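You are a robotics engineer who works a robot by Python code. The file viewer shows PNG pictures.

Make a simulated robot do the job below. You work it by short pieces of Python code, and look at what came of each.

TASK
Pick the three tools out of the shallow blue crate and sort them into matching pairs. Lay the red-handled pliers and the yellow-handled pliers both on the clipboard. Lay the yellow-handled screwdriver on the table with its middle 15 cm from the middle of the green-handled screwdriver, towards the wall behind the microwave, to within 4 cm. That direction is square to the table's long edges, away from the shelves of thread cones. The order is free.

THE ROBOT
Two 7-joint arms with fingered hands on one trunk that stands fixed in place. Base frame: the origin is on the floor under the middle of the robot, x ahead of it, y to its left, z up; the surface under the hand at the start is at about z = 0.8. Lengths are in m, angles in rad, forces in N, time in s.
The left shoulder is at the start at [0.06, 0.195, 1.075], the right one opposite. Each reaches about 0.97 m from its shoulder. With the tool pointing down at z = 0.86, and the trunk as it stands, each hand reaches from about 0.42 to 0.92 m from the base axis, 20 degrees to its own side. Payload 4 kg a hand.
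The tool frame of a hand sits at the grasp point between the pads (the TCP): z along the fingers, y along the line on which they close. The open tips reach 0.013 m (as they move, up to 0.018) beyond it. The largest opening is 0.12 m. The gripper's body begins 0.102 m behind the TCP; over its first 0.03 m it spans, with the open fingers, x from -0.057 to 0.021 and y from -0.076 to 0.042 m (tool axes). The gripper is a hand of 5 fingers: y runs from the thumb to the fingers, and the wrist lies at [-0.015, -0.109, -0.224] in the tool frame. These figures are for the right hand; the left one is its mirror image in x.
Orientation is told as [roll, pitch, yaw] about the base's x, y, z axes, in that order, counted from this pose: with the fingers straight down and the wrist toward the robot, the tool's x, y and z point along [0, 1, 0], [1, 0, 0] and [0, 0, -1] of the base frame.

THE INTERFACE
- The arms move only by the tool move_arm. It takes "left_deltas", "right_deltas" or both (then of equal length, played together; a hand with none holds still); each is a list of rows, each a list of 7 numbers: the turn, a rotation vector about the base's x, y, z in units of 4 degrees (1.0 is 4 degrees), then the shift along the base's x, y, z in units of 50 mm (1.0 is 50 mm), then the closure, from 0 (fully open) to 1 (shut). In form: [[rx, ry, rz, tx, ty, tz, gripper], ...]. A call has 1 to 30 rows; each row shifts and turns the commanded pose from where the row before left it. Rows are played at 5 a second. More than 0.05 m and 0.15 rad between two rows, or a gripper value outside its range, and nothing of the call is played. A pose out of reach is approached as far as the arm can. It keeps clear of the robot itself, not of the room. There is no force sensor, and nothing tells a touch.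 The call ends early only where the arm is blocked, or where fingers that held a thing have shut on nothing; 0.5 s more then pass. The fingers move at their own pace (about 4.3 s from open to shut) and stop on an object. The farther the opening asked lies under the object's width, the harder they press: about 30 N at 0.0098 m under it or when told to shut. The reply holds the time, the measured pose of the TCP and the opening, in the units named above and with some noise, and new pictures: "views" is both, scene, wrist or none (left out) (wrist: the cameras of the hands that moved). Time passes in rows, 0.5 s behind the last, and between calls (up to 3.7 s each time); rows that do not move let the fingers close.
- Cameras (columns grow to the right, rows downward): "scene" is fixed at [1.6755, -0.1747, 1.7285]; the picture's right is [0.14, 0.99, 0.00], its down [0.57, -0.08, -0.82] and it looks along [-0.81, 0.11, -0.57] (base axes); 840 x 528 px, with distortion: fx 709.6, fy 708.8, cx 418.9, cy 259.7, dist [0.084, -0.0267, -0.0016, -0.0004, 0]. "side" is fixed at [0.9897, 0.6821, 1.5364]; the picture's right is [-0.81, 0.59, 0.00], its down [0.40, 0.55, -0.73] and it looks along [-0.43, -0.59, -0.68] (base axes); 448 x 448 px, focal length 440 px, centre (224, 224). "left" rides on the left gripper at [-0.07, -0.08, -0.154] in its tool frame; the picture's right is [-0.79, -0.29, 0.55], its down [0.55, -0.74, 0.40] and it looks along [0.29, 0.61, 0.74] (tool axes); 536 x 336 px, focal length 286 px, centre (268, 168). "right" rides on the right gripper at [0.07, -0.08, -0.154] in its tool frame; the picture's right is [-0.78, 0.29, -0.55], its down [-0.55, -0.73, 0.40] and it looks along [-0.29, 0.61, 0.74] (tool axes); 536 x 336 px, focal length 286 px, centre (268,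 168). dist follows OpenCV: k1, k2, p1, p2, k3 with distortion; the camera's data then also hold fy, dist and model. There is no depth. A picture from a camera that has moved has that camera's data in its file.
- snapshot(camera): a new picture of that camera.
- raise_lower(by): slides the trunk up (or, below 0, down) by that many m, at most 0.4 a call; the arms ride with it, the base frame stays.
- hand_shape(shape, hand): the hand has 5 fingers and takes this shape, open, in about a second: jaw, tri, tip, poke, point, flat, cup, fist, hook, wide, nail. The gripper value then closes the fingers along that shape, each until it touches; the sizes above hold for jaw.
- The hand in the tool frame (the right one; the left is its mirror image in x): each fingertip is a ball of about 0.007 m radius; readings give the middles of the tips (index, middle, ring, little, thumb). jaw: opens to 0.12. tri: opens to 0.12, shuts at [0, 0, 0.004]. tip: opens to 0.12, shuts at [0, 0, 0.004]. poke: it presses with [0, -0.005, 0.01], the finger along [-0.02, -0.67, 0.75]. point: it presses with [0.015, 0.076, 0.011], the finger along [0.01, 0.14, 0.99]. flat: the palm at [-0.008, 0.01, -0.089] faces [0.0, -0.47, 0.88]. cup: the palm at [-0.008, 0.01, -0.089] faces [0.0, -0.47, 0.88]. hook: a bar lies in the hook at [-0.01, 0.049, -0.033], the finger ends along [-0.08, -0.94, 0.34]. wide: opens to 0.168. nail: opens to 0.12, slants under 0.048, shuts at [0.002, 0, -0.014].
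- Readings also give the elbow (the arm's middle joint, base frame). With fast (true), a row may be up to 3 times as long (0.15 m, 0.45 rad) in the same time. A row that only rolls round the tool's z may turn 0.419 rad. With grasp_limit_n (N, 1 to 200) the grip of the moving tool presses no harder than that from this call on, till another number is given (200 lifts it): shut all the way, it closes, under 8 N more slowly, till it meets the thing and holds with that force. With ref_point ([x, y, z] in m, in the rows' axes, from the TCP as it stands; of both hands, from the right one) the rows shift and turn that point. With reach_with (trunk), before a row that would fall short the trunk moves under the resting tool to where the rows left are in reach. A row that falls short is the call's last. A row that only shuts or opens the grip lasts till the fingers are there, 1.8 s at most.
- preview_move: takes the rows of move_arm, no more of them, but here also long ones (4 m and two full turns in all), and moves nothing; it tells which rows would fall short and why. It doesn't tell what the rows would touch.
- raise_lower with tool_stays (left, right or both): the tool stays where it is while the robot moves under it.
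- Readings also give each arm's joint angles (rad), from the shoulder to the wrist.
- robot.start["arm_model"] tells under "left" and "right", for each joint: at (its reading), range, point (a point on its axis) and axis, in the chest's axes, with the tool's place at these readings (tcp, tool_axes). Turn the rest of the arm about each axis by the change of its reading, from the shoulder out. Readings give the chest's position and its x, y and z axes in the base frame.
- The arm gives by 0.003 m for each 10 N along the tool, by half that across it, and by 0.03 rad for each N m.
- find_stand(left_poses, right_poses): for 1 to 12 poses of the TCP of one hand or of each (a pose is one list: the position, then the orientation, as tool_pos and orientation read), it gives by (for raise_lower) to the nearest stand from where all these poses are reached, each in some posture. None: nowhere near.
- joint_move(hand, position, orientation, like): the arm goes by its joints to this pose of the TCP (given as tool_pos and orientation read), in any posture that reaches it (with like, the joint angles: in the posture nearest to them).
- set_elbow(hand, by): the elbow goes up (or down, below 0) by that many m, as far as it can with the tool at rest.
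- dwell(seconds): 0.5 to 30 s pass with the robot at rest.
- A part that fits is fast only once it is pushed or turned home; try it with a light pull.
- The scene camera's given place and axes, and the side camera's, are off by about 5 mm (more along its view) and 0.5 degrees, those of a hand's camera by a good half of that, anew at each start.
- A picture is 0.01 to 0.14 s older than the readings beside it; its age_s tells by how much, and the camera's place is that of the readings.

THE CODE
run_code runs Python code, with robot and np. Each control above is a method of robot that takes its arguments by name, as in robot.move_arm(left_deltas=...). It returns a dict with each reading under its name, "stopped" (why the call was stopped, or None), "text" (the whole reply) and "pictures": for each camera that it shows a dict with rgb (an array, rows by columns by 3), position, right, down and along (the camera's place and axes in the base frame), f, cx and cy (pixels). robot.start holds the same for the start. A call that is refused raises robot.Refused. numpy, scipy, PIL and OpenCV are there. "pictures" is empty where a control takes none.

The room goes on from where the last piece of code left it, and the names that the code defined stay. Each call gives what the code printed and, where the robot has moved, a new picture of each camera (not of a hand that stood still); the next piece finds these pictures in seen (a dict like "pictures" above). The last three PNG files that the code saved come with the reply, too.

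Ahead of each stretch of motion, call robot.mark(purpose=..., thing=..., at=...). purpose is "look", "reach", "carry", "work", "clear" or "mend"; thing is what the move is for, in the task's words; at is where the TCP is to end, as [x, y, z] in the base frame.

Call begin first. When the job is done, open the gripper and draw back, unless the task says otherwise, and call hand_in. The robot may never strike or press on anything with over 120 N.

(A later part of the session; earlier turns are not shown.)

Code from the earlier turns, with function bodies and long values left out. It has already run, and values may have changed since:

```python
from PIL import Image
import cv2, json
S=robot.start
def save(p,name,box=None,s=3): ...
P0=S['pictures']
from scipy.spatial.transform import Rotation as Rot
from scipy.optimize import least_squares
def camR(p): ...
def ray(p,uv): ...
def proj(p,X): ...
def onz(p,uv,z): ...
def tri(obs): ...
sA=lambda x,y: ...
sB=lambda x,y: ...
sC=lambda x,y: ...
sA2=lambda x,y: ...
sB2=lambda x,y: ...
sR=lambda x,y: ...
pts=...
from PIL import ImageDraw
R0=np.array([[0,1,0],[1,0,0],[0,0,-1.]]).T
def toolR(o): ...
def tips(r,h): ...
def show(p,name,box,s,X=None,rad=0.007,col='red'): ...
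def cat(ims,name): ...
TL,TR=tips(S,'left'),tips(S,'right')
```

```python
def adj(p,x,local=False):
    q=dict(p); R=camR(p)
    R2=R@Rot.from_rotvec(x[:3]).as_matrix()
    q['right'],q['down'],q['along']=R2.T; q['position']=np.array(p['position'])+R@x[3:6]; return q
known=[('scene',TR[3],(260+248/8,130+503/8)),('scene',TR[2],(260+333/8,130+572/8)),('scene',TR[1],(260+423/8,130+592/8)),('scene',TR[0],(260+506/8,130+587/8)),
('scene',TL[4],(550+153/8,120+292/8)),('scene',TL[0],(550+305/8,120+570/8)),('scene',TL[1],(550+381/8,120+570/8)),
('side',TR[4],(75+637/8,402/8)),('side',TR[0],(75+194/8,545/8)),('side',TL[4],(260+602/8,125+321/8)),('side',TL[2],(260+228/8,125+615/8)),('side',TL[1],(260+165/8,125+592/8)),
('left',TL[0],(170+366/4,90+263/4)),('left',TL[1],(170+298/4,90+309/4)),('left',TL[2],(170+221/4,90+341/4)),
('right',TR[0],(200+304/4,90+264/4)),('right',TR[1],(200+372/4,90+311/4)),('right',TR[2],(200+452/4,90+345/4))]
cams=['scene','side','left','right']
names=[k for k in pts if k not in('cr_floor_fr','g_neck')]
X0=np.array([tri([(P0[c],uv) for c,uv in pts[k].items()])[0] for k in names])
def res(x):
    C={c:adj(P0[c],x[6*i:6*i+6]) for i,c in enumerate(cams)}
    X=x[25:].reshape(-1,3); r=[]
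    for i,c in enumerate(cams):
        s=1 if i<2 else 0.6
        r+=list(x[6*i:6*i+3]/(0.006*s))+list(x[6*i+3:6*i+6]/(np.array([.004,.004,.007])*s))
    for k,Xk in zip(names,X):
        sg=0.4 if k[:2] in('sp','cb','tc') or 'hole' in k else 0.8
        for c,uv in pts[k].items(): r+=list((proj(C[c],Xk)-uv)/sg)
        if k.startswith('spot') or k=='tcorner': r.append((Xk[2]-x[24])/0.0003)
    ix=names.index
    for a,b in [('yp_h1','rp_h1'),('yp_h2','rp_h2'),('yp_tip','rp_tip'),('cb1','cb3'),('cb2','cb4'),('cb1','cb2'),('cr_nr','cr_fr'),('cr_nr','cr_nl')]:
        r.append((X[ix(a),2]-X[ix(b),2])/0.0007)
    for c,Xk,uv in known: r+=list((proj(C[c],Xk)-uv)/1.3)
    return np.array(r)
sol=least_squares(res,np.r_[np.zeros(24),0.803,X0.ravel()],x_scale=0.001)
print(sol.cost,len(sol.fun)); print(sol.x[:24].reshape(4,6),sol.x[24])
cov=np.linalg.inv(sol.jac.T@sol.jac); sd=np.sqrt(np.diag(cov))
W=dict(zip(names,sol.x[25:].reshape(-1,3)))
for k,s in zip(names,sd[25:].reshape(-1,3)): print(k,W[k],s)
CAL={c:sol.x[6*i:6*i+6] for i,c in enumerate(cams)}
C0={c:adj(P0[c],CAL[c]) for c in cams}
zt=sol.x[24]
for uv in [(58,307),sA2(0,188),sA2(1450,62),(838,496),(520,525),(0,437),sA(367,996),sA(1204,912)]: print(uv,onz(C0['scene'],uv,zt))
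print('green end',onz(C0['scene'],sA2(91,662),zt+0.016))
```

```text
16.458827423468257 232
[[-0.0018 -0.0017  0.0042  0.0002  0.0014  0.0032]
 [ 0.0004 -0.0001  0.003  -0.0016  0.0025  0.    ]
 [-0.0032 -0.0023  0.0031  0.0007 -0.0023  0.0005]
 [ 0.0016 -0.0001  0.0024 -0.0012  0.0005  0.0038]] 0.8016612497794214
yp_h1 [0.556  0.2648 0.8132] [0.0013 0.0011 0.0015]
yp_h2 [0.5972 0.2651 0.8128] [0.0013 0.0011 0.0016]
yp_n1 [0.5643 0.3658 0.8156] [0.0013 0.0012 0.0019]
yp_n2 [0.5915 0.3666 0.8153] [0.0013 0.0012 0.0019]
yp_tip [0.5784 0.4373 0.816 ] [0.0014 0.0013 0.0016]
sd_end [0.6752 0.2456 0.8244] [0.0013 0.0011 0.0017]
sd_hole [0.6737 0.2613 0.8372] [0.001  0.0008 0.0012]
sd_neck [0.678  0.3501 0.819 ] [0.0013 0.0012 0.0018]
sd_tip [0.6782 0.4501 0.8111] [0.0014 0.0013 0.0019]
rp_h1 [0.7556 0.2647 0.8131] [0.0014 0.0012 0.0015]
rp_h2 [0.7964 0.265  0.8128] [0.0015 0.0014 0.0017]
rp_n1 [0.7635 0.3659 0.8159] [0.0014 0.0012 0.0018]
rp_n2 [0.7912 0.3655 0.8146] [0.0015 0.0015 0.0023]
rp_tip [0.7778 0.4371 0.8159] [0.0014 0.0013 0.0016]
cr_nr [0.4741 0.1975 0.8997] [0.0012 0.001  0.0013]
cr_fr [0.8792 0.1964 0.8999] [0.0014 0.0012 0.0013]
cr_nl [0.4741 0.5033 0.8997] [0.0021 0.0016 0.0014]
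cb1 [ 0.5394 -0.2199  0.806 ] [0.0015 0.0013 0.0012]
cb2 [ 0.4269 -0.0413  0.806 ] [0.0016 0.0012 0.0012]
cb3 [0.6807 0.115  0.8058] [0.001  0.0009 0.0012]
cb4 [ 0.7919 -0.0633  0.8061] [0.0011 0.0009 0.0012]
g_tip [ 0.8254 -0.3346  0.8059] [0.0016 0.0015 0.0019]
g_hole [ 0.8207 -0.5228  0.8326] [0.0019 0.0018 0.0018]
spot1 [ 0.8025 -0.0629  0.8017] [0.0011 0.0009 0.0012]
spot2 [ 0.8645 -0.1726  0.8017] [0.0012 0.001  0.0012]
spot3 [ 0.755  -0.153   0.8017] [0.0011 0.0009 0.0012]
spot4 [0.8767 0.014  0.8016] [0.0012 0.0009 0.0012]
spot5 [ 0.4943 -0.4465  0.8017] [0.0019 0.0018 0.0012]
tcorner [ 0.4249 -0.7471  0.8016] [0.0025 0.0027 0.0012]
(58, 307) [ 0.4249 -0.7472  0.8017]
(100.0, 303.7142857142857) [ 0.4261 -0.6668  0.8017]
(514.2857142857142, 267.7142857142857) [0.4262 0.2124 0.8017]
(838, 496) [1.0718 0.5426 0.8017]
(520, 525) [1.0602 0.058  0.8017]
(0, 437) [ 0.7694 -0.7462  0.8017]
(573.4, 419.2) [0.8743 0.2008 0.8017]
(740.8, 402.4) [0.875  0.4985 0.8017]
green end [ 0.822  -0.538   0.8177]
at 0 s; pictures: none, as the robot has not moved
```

```python
cbc=(W['cb1']+W['cb2']+W['cb3']+W['cb4'])/4
ul=(W['cb3']+W['cb4']-W['cb1']-W['cb2']); ul[2]=0; ul/=np.linalg.norm(ul); us=np.array([-ul[1],ul[0],0])
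ang=np.arctan2(ul[1],ul[0]); yawP=ang-np.pi/2
print(cbc,ul,np.degrees(ang),yawP)
print('clip edge',(onz(C0['scene'],sA2(940,183),0.807)-cbc)@ul)
pA=cbc+0.012*ul-0.048*us; pB=cbc+0.012*ul+0.048*us
print(pA,pB)
print(robot.find_stand(left_poses=[[0.577,0.346,0.822,0,0,0],[0.777,0.346,0.822,0,0,0],[pA[0],pA[1],0.822,0,0,yawP],[pB[0],pB[1],0.822,0,0,yawP]],right_poses=[[0.677,0.305,0.825,0,0,0],[0.677,0.305,0.97,0,0,0],[0.6735,-0.48,0.82,0,0,0]]))
def row(dp,dyaw=0,g=0): return [0,0,np.degrees(dyaw)/4,*(np.array(dp)/0.05),g]
L=np.array(S['left_tool_pos']);Rr=np.array(S['right_tool_pos'])
wp=[(L,0),([0.577,0.346,0.9],0),([0.577,0.346,0.822],0),([0.577,0.346,0.96],0),([pA[0],pA[1],0.95],yawP),([pA[0],pA[1],0.822],yawP),([pA[0],pA[1],0.95],yawP),([0.777,0.346,0.96],0),([0.777,0.346,0.822],0),([0.777,0.346,0.96],0),([pB[0],pB[1],0.95],yawP),([pB[0],pB[1],0.822],yawP)]
print(robot.preview_move(left_deltas=[row(np.array(b[0])-a[0],b[1]-a[1]) for a,b in zip(wp,wp[1:])])['text'])
# top-down rectified view
def ortho(p,x0,x1,y0,y1,z,res=0.00025):
    xs=np.arange(x1,x0,-res); ys=np.arange(y1,y0,-res)
    G=np.stack(np.broadcast_arrays(xs[:,None],ys[None,:],z),-1)
    uv=proj(p,G.reshape(-1,3)).reshape(len(xs),len(ys),2).astype(np.float32)-0.5
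    im=Image.fromarray(cv2.remap(p['rgb'],uv[...,0],uv[...,1],cv2.INTER_CUBIC)); d=ImageDraw.Draw(im)
    st=0.02 if res<0.0004 else 0.05
    for x in np.arange(np.ceil(x0/st)*st,x1,st):
        d.text((2,(x1-x)/res-5),'%.2f'%x,fill='white')
        for y in np.arange(np.ceil(y0/st)*st,y1,st):
            u,v=(y1-y)/res,(x1-x)/res; d.line([u-3,v,u+3,v],fill='lime'); d.line([u,v-3,u,v+3],fill='lime')
    for y in np.arange(np.ceil(y0/st)*st,y1,st): d.text(((y1-y)/res-10,2),'%.2f'%y,fill='white')
    return im
cat([ortho(C0['side'],0.53,0.82,0.23,0.46,0.816,0.0003),ortho(C0['left'],0.53,0.82,0.23,0.46,0.816,0.0003)],'a.png')
```

```text
[ 0.6097 -0.0524  0.806 ] [0.8506 0.5258 0.    ] 31.72078467887983 -1.0171641928322712
clip edge -0.12059813613412095
[ 0.6452 -0.0869  0.806 ] [ 0.5947 -0.0052  0.806 ]
{'stopped': None, 'text': 'by: None', 'by': None, 'pictures': {}}
every row is in reach
left fingertips at the last pose, as now bent (base frame): [[0.623, -0.066, 0.818], [0.637, -0.057, 0.818], [0.652, -0.049, 0.823], [0.665, -0.041, 0.841], [0.557, 0.052, 0.821]]
at 0 s; pictures: scene, side, a.png
```

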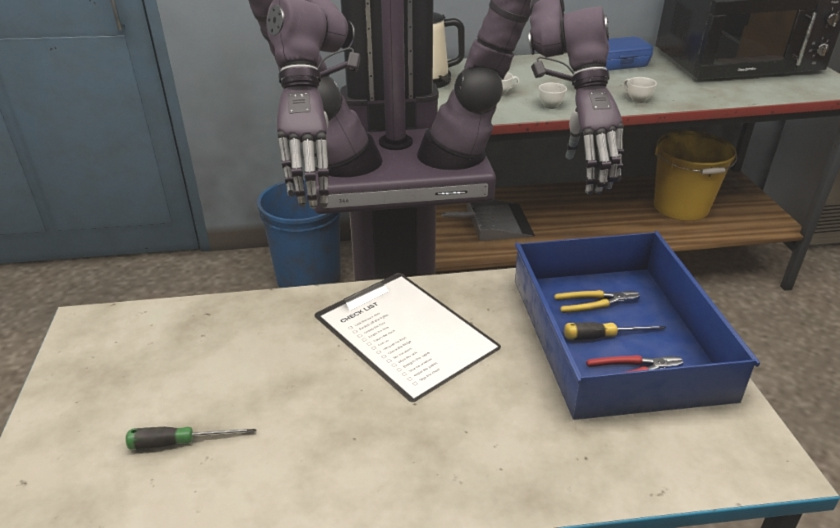

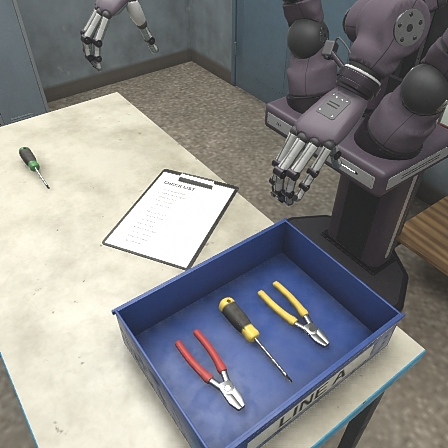

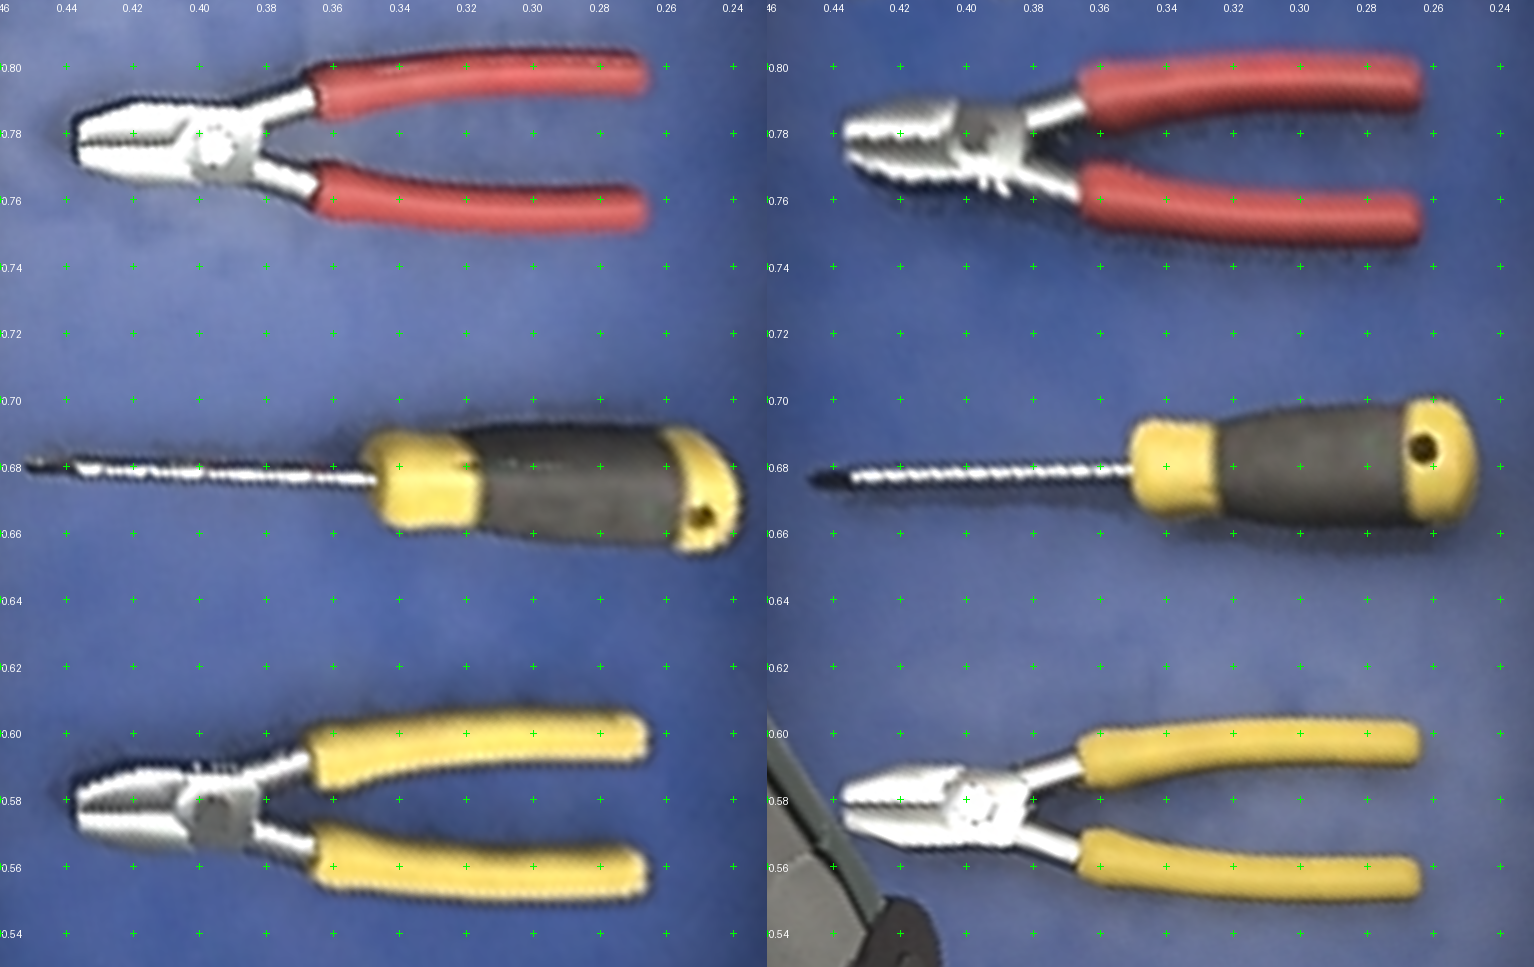

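```python
def fs(h,*poses):
    try: return robot.find_stand(**{h+'_poses':[list(map(float,p)) for p in poses]})['by']
    except Exception as e: return str(e)
for p in [[0.677,0.305,0.825,0,0,0],[0.677,0.305,0.95,0,0,0],[0.6735,-0.48,0.82,0,0,0],[0.677,0.2,0.825,0,0,0],[0.677,0.305,0.825,0,0,0.3],[0.677,0.305,0.825,0.2,0,0],[0.677,0.305,0.825,0.4,0,0],[0.677,0.305,0.825,0,-0.2,0],[0.677,0.305,0.825,0,0.2,0]]:
    print('R',p,fs('right',p))
for p in [[0.6735,-0.48,0.82,0,0,0],[0.63,-0.436,0.82,0,0,-1.57],[0.643,-0.466,0.82,0,0,-0.785],[0.643,-0.466,0.82,0,-0.3,-0.785],[0.63,-0.436,0.82,0,-0.3,-1.57],[0.63,-0.436,0.82,0,-0.5,-1.57]]:
    print('L',p,fs('left',p))
wp=[(Rr,0),([0.677,0.305,0.97],0),([0.677,0.305,0.825],0)]
print(robot.preview_move(right_deltas=[row(np.array(b[0])-a[0],b[1]-a[1]) for a,b in zip(wp,wp[1:])])['text'])
```

```text
R [0.677, 0.305, 0.825, 0, 0, 0] None
R [0.677, 0.305, 0.95, 0, 0, 0] None
R [0.6735, -0.48, 0.82, 0, 0, 0] 0.0
R [0.677, 0.2, 0.825, 0, 0, 0] 0.0
R [0.677, 0.305, 0.825, 0, 0, 0.3] None
R [0.677, 0.305, 0.825, 0.2, 0, 0] 0.0
R [0.677, 0.305, 0.825, 0.4, 0, 0] 0.0
R [0.677, 0.305, 0.825, 0, -0.2, 0] 0.0
R [0.677, 0.305, 0.825, 0, 0.2, 0] None
L [0.6735, -0.48, 0.82, 0, 0, 0] None
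L [0.63, -0.436, 0.82, 0, 0, -1.57] None
L [0.643, -0.466, 0.82, 0, 0, -0.785] None
L [0.643, -0.466, 0.82, 0, -0.3, -0.785] None
L [0.63, -0.436, 0.82, 0, -0.3, -1.57] None
L [0.63, -0.436, 0.82, 0, -0.5, -1.57] None
right hand would fall short: row 1, 2 (row 1: the arm would meet the other arm; short by 0.082 m and 0.0 rad; another posture of the arm reaches the last pose; with reach_with the robot looks for a place from which the rows are in reach)
right fingertips at the last pose, as now bent (base frame): [[0.743, 0.31, 0.821], [0.743, 0.293, 0.821], [0.744, 0.276, 0.826], [0.745, 0.261, 0.844], [0.609, 0.304, 0.824]]
at 0 s; pictures: scene, side
```

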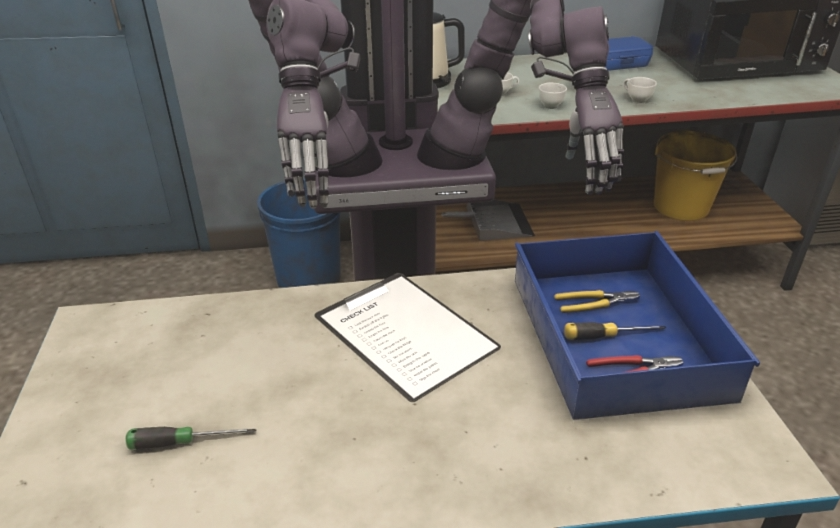

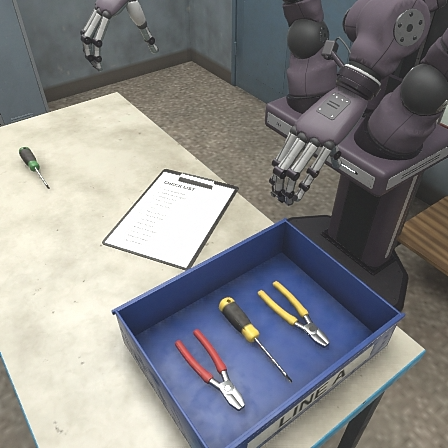

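```python
for park in ([0.52,0.56,1.05],[0.5,0.5,1.05],[0.45,0.6,1.08]):
    wl=[(L,0),(park,0),(park,0),(park,0),(park,0),(park,0),(park,0)]
    wp=[(Rr,0),(Rr,0),([0.677,0.305,0.96],0),([0.677,0.305,0.825],0),([0.677,0.305,0.96],0),([0.6735,-0.48,0.92],0),([0.6735,-0.48,0.82],0)]
    print(park,robot.preview_move(left_deltas=[row(np.array(b[0])-a[0],b[1]-a[1]) for a,b in zip(wl,wl[1:])],right_deltas=[row(np.array(b[0])-a[0],b[1]-a[1]) for a,b in zip(wp,wp[1:])])['text'])
```

```text
[0.52, 0.56, 1.05] every row is in reach
left fingertips at the last pose, as now bent (base frame): [[0.585, 0.554, 1.046], [0.585, 0.571, 1.046], [0.586, 0.588, 1.051], [0.587, 0.603, 1.069], [0.451, 0.56, 1.049]]
right fingertips at the last pose, as now bent (base frame): [[0.74, -0.475, 0.816], [0.74, -0.492, 0.816], [0.741, -0.509, 0.821], [0.742, -0.524, 0.839], [0.606, -0.481, 0.819]]
[0.5, 0.5, 1.05] every row is in reach
left fingertips at the last pose, as now bent (base frame): [[0.565, 0.494, 1.046], [0.565, 0.511, 1.046], [0.566, 0.528, 1.051], [0.567, 0.543, 1.069], [0.431, 0.5, 1.049]]
right fingertips at the last pose, as now bent (base frame): [[0.74, -0.475, 0.816], [0.74, -0.492, 0.816], [0.741, -0.509, 0.821], [0.742, -0.524, 0.839], [0.606, -0.481, 0.819]]
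[0.45, 0.6, 1.08] every row is in reach
left fingertips at the last pose, as now bent (base frame): [[0.515, 0.594, 1.076], [0.515, 0.611, 1.076], [0.516, 0.628, 1.081], [0.517, 0.643, 1.099], [0.381, 0.6, 1.079]]
right fingertips at the last pose, as now bent (base frame): [[0.74, -0.475, 0.816], [0.74, -0.492, 0.816], [0.741, -0.509, 0.821], [0.742, -0.524, 0.839], [0.606, -0.481, 0.819]]
at 0 s; pictures: scene, side
```

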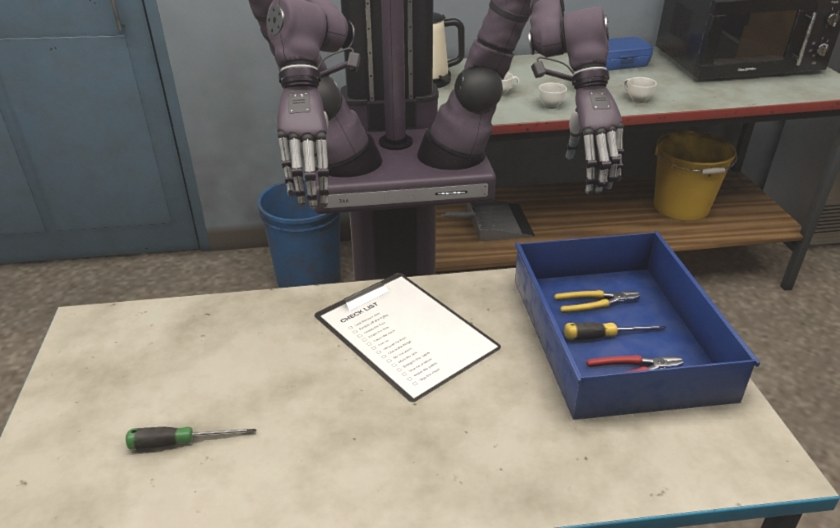

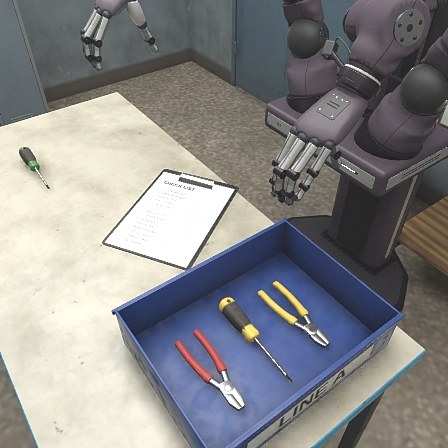

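```python
CMD={'left':np.r_[L,0,0.],'right':np.r_[Rr,0,0.]}   # x y z yaw grip
def curve(Pw,rad=0.05):
    Pw=[np.array(p,float) for p in Pw]; out=[Pw[0]]
    for a,b,c in zip(Pw,Pw[1:],Pw[2:]):
        la,lc=np.linalg.norm((b-a)[:3]),np.linalg.norm((c-b)[:3])
        p=b+(a-b)*min(rad/la,0.5); q=b+(c-b)*min(rad/lc,0.5)
        out+=[(1-t)**2*p+2*t*(1-t)*b+t*t*q for t in np.linspace(0,1,20)]
    out.append(Pw[-1]); return np.array(out)
def plan(h,wps,n=None,vmax=0.036,rad=0.05,ramp=(3,4)):
    C=curve([CMD[h]]+list(wps),rad); d=np.diff(C,axis=0)
    s=np.r_[0,np.cumsum(np.sqrt((d[:,:3]**2).sum(1)+(0.25*d[:,3])**2)+1e-9)]
    def prof(n):
        i=np.arange(n)+0.5; return np.minimum(1,np.minimum(i/ramp[0],(n-i)/ramp[1]))
    if n is None:
        n=2
        while prof(n).sum()*vmax<s[-1]: n+=1
    v=prof(n); ss=np.r_[0,np.cumsum(v)]/v.sum()*s[-1]
    return np.stack([np.interp(ss,s,C[:,k]) for k in range(5)],1)
def rows(Q): return [[float(v) for v in row(b[:3]-a[:3],b[3]-a[3],min(1,max(0,b[4])))] for a,b in zip(Q,Q[1:])]
def report(r,hs):
    print('t',r['time'],'stopped',r['stopped'])
    for h in hs: print(h,'cmd',CMD[h],'\n pos',r[h+'_tool_pos'],r[h+'_orientation'],'gap',r[h+'_finger_gap'],'\n tips',r[h+'_fingertips'],'\n elbow',r[h+'_elbow'])
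def go(left=None,right=None,**kw):
    global last
    a={}
    if left is not None:a['left_deltas']=rows(left)
    if right is not None:a['right_deltas']=rows(right)
    last=robot.move_arm(**a,**kw)
    if left is not None: CMD['left']=left[-1].copy()
    if right is not None: CMD['right']=right[-1].copy()
    report(last,[h for h,q in(('left',left),('right',right)) if q is not None])
    if last['stopped']: print(last['text'])
    return last
gO=1-0.076/0.12
robot.mark(purpose='reach',thing='yellow-handled pliers',at=[0.5775,0.345,0.822])
Q=plan('left',[[0.5775,0.345,0.95,0,gO],[0.5775,0.345,0.855,0,gO]])
print(len(Q)); r=go(left=Q); print(r['text'])
```

```text
12
t 3.8 stopped None
left cmd [0.5775 0.345  0.855  0.     0.3667] 
 pos [0.574, 0.3447, 0.8571] [0.001, 0.003, 0.0] gap 0.0762 
 tips [[-0.0056, 0.0455, 0.0048], [0.0112, 0.0451, 0.0038], [0.0264, 0.0465, -0.0003], [0.0417, 0.0486, -0.0154], [0.0003, -0.0467, 0.0033]] 
 elbow [0.2661, 0.2337, 1.3614]
time: 3.8
left_tool_pos: [0.574, 0.3447, 0.8571]
left_orientation: [0.001, 0.003, 0.0]
left_finger_gap: 0.0762
left_shape: jaw
left_fingertips: [[-0.0056, 0.0455, 0.0048], [0.0112, 0.0451, 0.0038], [0.0264, 0.0465, -0.0003], [0.0417, 0.0486, -0.0154], [0.0003, -0.0467, 0.0033]]
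left_joint angles: [-0.436, 0.581, -0.852, 2.19, -0.901, -0.323, 0.691]
left_elbow: [0.2661, 0.2337, 1.3614]
right_tool_pos: [0.6078, -0.1963, 1.1523]
right_orientation: [0.0, 0.002, -0.001]
right_finger_gap: 0.1198
right_shape: jaw
right_fingertips: [[0.0055, 0.0675, 0.0047], [-0.0106, 0.0678, 0.0048], [-0.0279, 0.0669, 0.0001], [-0.0435, 0.0687, -0.0182], [0.0002, -0.0669, 0.0019]]
right_joint angles: [-0.244, 0.134, 0.07, 1.806, -0.717, 0.759, 0.613]
right_elbow: [0.1431, -0.2912, 1.4055]
left joints allow a turn about the tool's z of: [5.585, -3.491]
trunk travel left (down, up): [-0.497, 0.093]
chest position: [0.0021, 0.0011, 1.0754]
chest axes: [[1.0, 0.0, -0.0018], [0.0, 1.0, -0.0001], [0.0018, 0.0001, 1.0]]
at 4 s; pictures: scene, left, side
```

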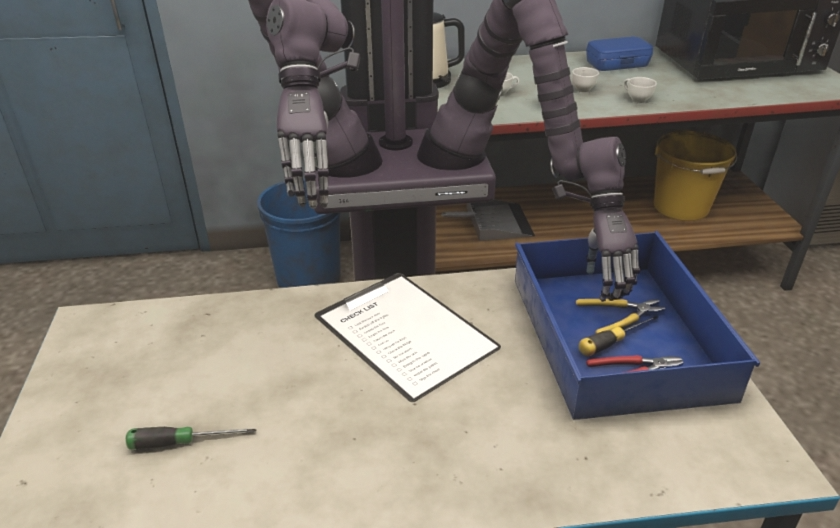

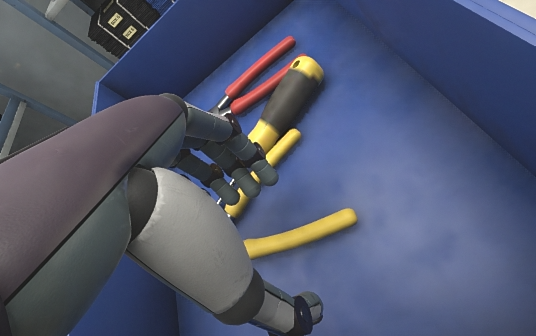

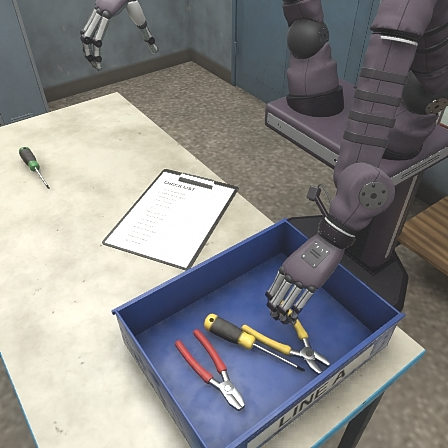

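```python
def cal(P): return {c:adj(P[c],CAL[c]) for c in P}
P1=dict(seen); C1=cal(P1); r1=r
TL=tips(r,'left')
ex=[W[k] for k in('rp_h1','rp_h2','rp_n1','rp_n2','rp_tip','cr_nr','cr_fr','cr_nl')]
show(C1['scene'],'a.png',(500,220,780,430),5,list(TL)+ex,0.004)
show(C1['side'],'b.png',(100,200,420,448),4,list(TL)+ex,0.004)
show(C1['left'],'c.png',(100,0,436,336),3.5,list(TL)+ex,0.004)
```

```text
at 4 s; pictures: a.png, b.png, c.png
```

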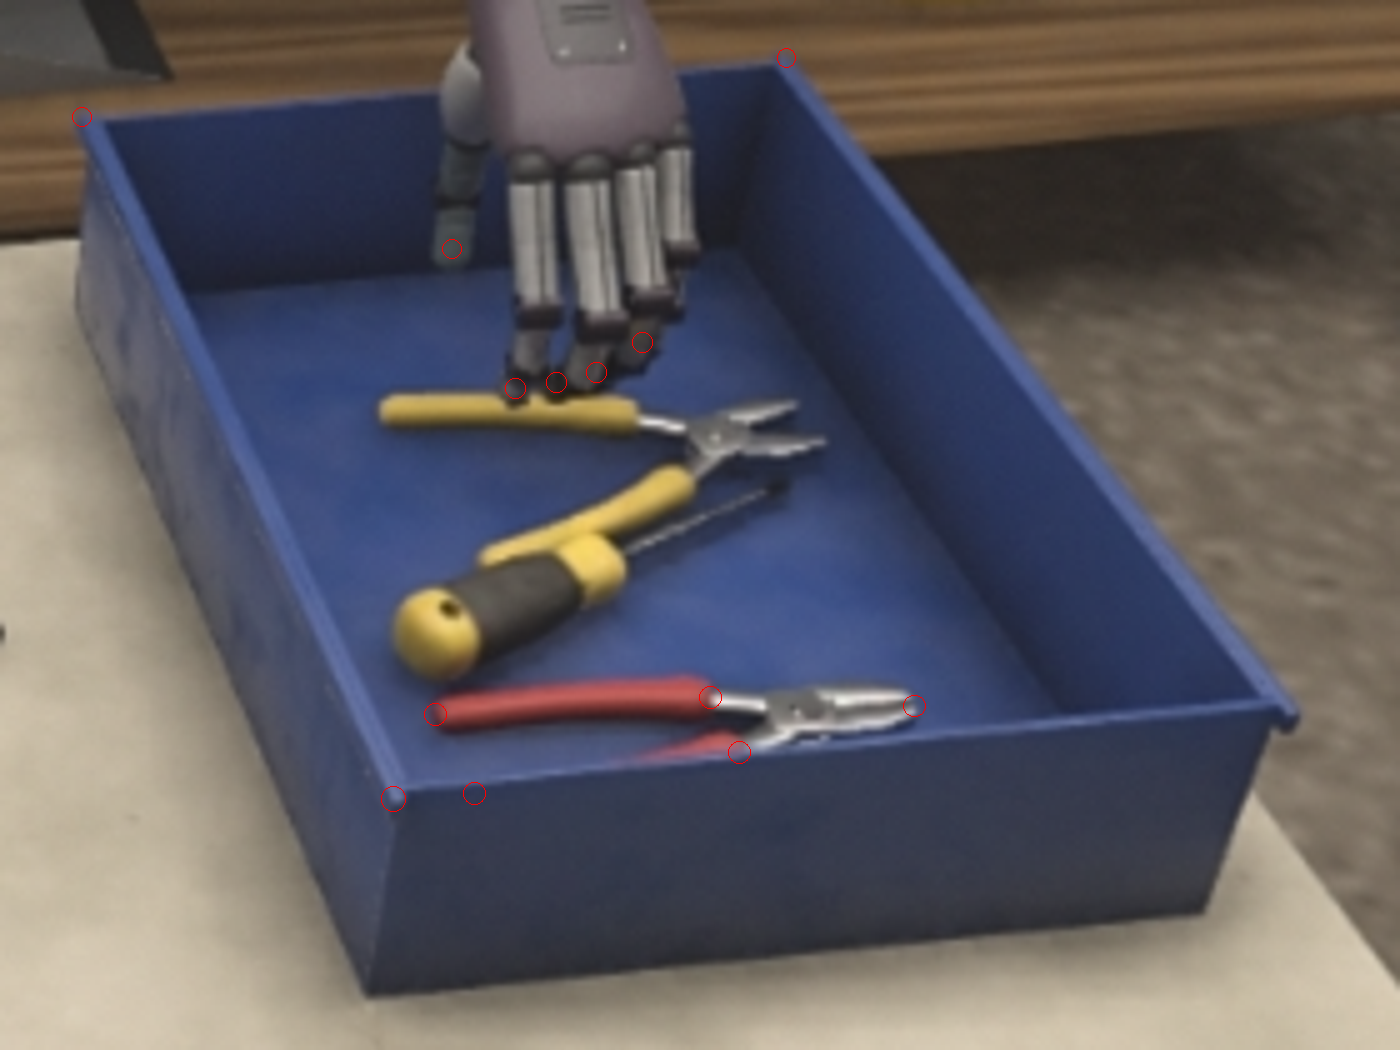

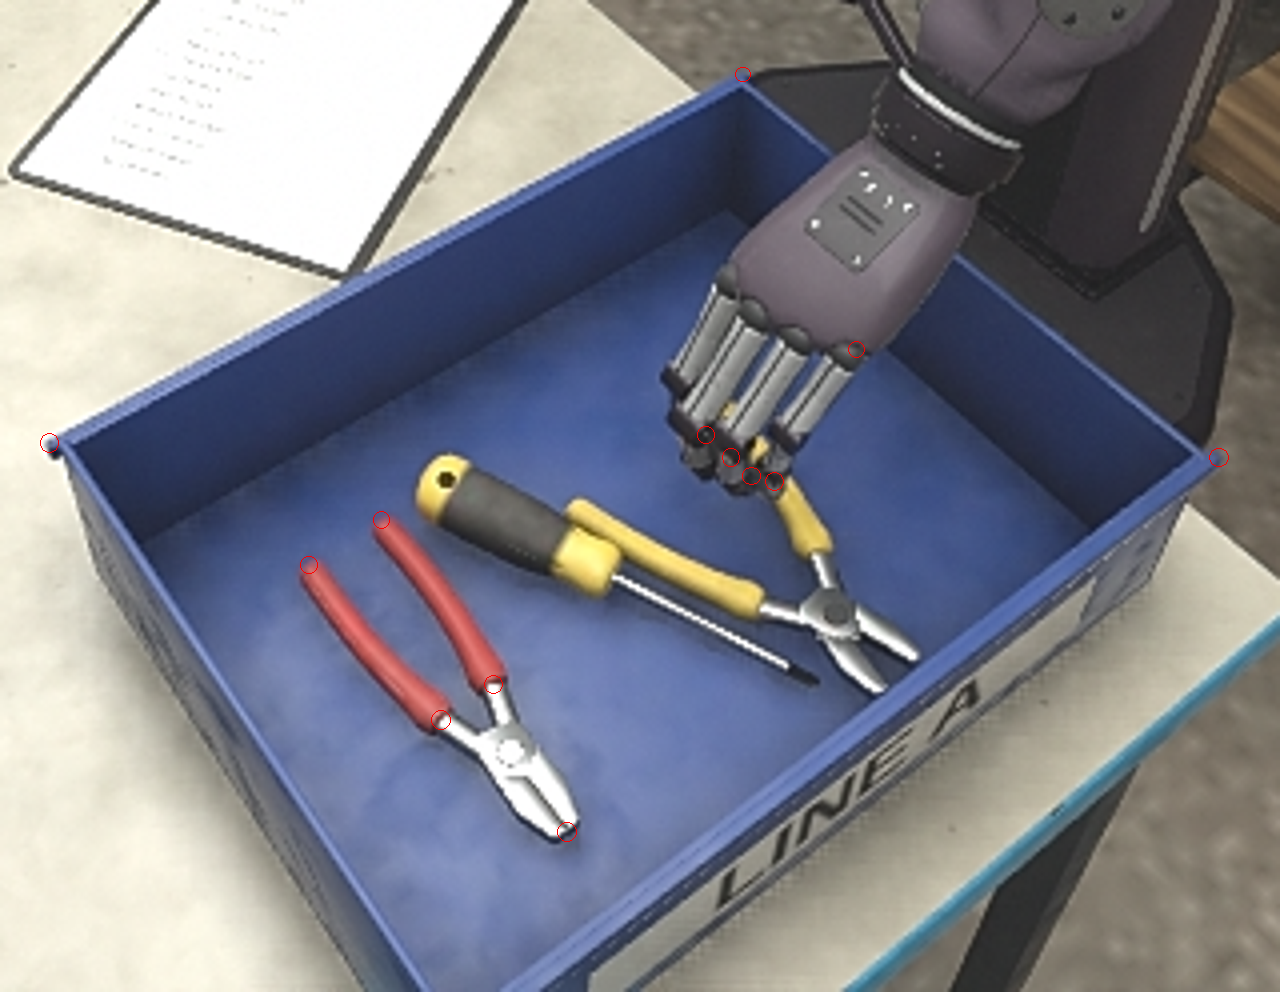

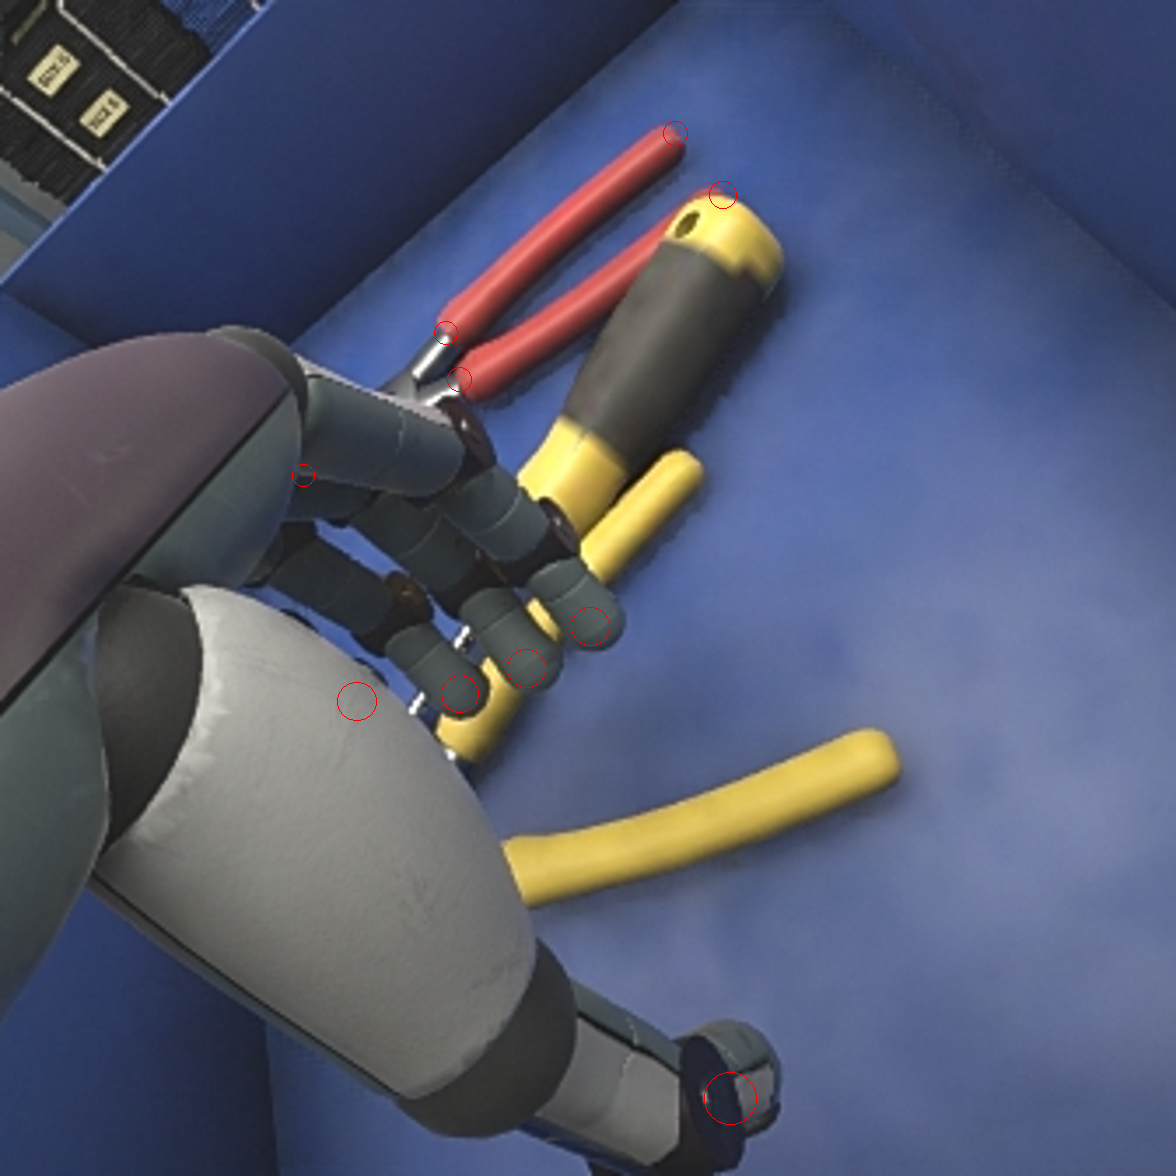

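```python
sL=lambda x,y:(100+x/3.5,y/3.5)
p1={'yp_h1':dict(scene=sA(381,411),left=sL(892,752)),
'yp_h2':dict(scene=sA(481,560),side=sB(570,507),left=sL(692,459)),
'yp_n1':dict(scene=sA(638,418),side=sB(819,552)),
'yp_n2':dict(scene=sA(688,476),side=sB(762,605)),
'yp_piv':dict(scene=sA(718,434),side=sB(832,606)),
'yp_t1':dict(scene=sA(797,405),side=sB(917,659)),
'sd_hole':dict(scene=sA(450,608),side=sB(446,479),left=sL(687,222)),
'sd_neck':dict(scene=sA(620,556),side=sB(612,575)),
'sd_tip':dict(scene=sA(790,481),side=sB(819,683)),
}
W1={}
for k,v in p1.items():
    W1[k],e=tri([(C1[c],uv) for c,uv in v.items()]); print(k,W1[k],e)
cat([ortho(C1['side'],0.53,0.82,0.23,0.50,0.816,0.00035),ortho(C1['scene'],0.53,0.82,0.23,0.50,0.816,0.00035)],'a.png')
ortho(C1['left'],0.53,0.82,0.23,0.50,0.816,0.0003).save('b.png')
```

```text
yp_h1 [0.579  0.3029 0.8132] [array([ 0.1, -0. ]), array([ 0.4, -0.1])]
yp_h2 [0.6767 0.311  0.813 ] [array([0.4, 0.8]), array([ 0.3, -0.9]), array([-0.3,  0. ])]
yp_n1 [0.6013 0.4024 0.8159] [array([-0.1, -0.1]), array([-0. ,  0.1])]
yp_n2 [0.6416 0.4072 0.817 ] [array([0.1, 0.2]), array([ 0.1, -0.2])]
yp_piv [0.6185 0.428  0.819 ] [array([-0.3, -0.3]), array([-0.1,  0.5])]
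yp_t1 [0.6045 0.4681 0.8173] [array([0.1, 0.1]), array([ 0. , -0.2])]
sd_hole [0.7258 0.2774 0.8367] [array([-0. ,  0.3]), array([ 0.2, -0.2]), array([-0.3, -0.1])]
sd_neck [0.6907 0.3584 0.8239] [array([-0.2, -0.2]), array([-0.1,  0.3])]
sd_tip [0.645  0.4488 0.8121] [array([0.2, 0.3]), array([ 0.1, -0.4])]
at 4 s; pictures: a.png, b.png
```

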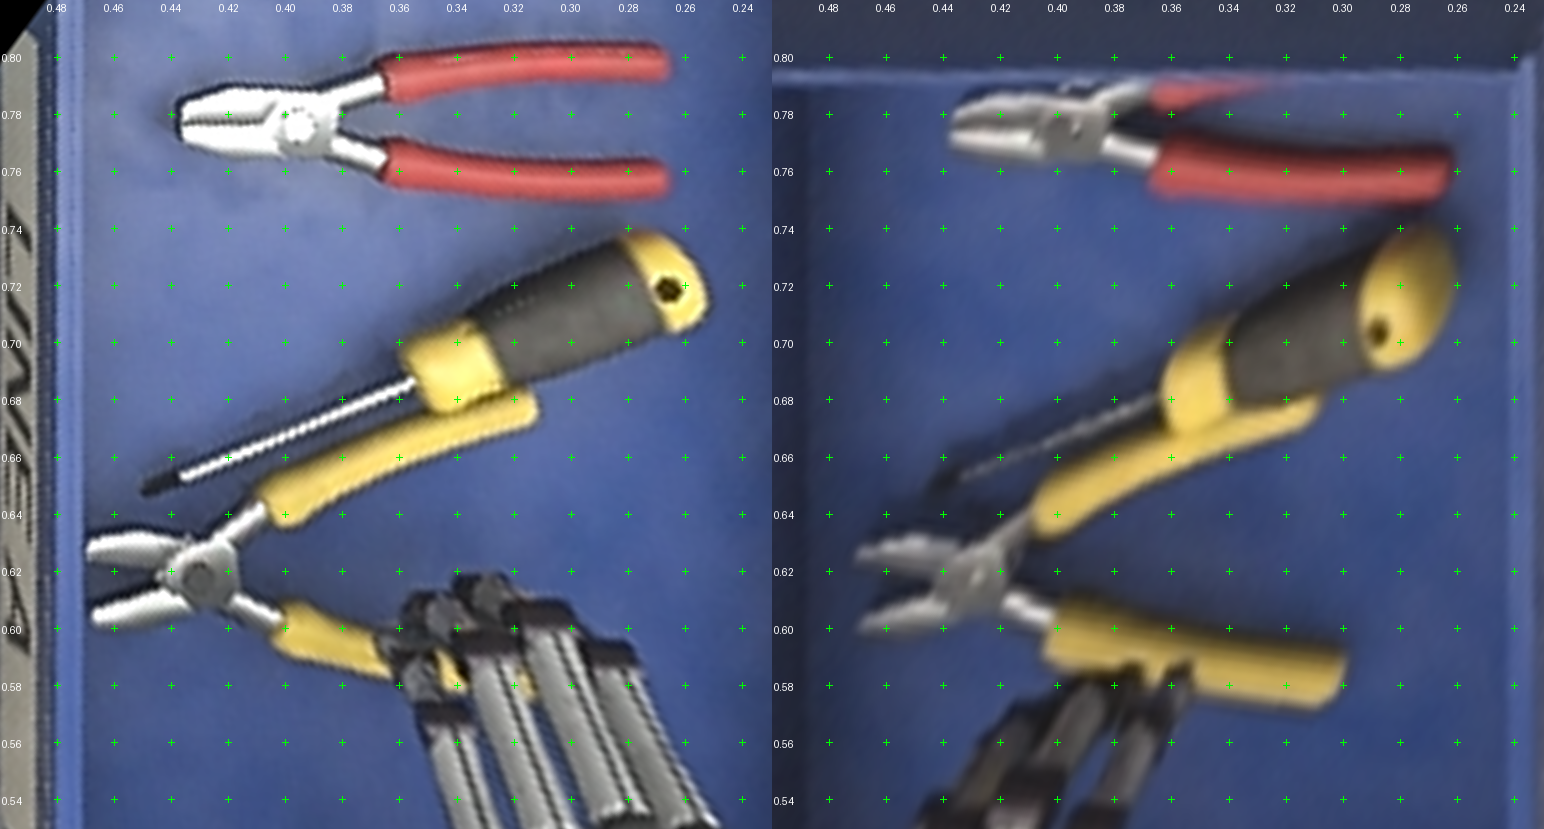

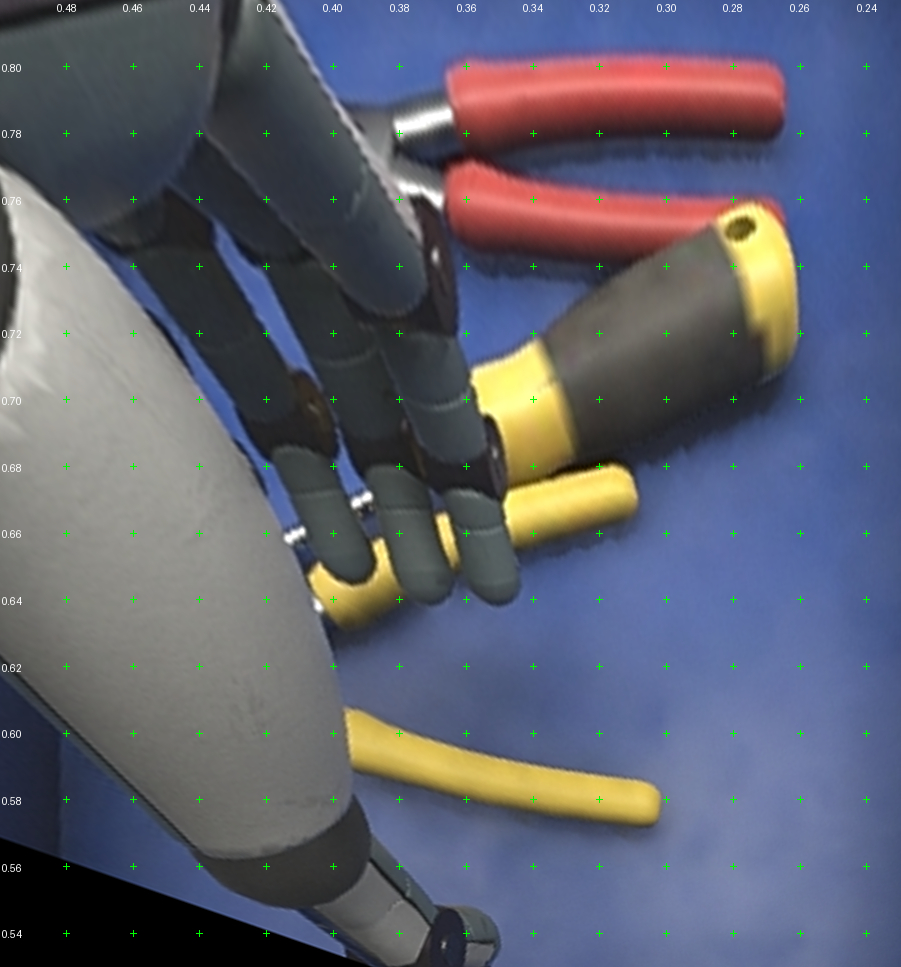

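```python
def sync(h):
    CMD[h][:3]=last[h+'_tool_pos']
sync('left')
gO=1-0.070/0.12
robot.mark(purpose='reach',thing='red-handled pliers',at=[0.777,0.345,0.820])
Q=plan('left',[[0.62,0.345,0.885,0,gO],[0.75,0.345,0.885,0,gO],[0.777,0.345,0.86,0,gO]],vmax=0.028)
print(len(Q)); r=go(left=Q)
```

```text
13
t 6.6 stopped None
left cmd [0.777  0.345  0.86   0.     0.4167] 
 pos [0.7796, 0.3455, 0.8605] [0.001, 0.004, 0.002] gap 0.0705 
 tips [[-0.006, 0.0428, 0.0053], [0.0111, 0.0414, 0.0056], [0.0269, 0.0432, 0.0003], [0.0419, 0.0452, -0.0152], [0.0001, -0.0433, 0.0042]] 
 elbow [0.3638, 0.2362, 1.2498]
at 7 s; pictures: scene, left, side
```

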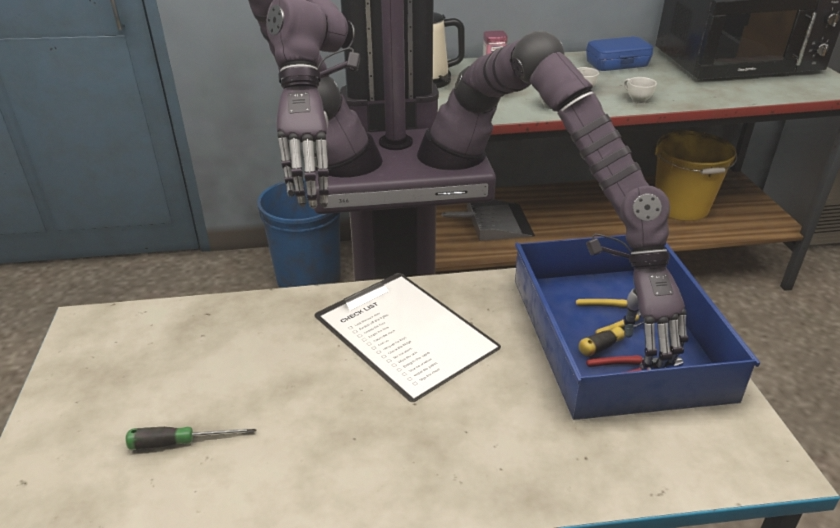

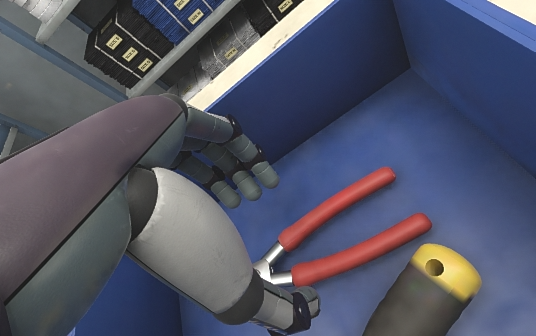

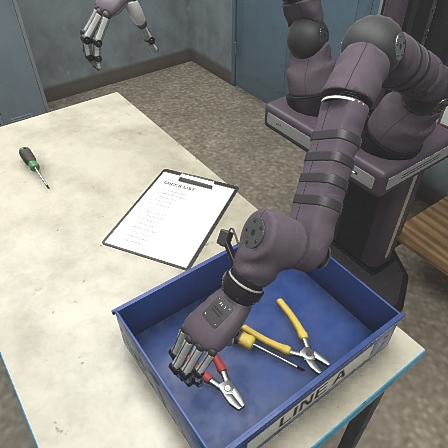

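```python
P2=dict(seen); C2=cal(P2); r2=r
TL=tips(r,'left')
show(C2['left'],'a.png',(180,30,536,336),4,list(TL)+ex+[W1['sd_hole']],0.002)
cat([ortho(C2['left'],0.68,0.89,0.19,0.42,0.815,0.0003),ortho(C1['side'],0.68,0.89,0.19,0.42,0.815,0.0003)],'b.png')
```

```text
at 7 s; pictures: a.png, b.png
```

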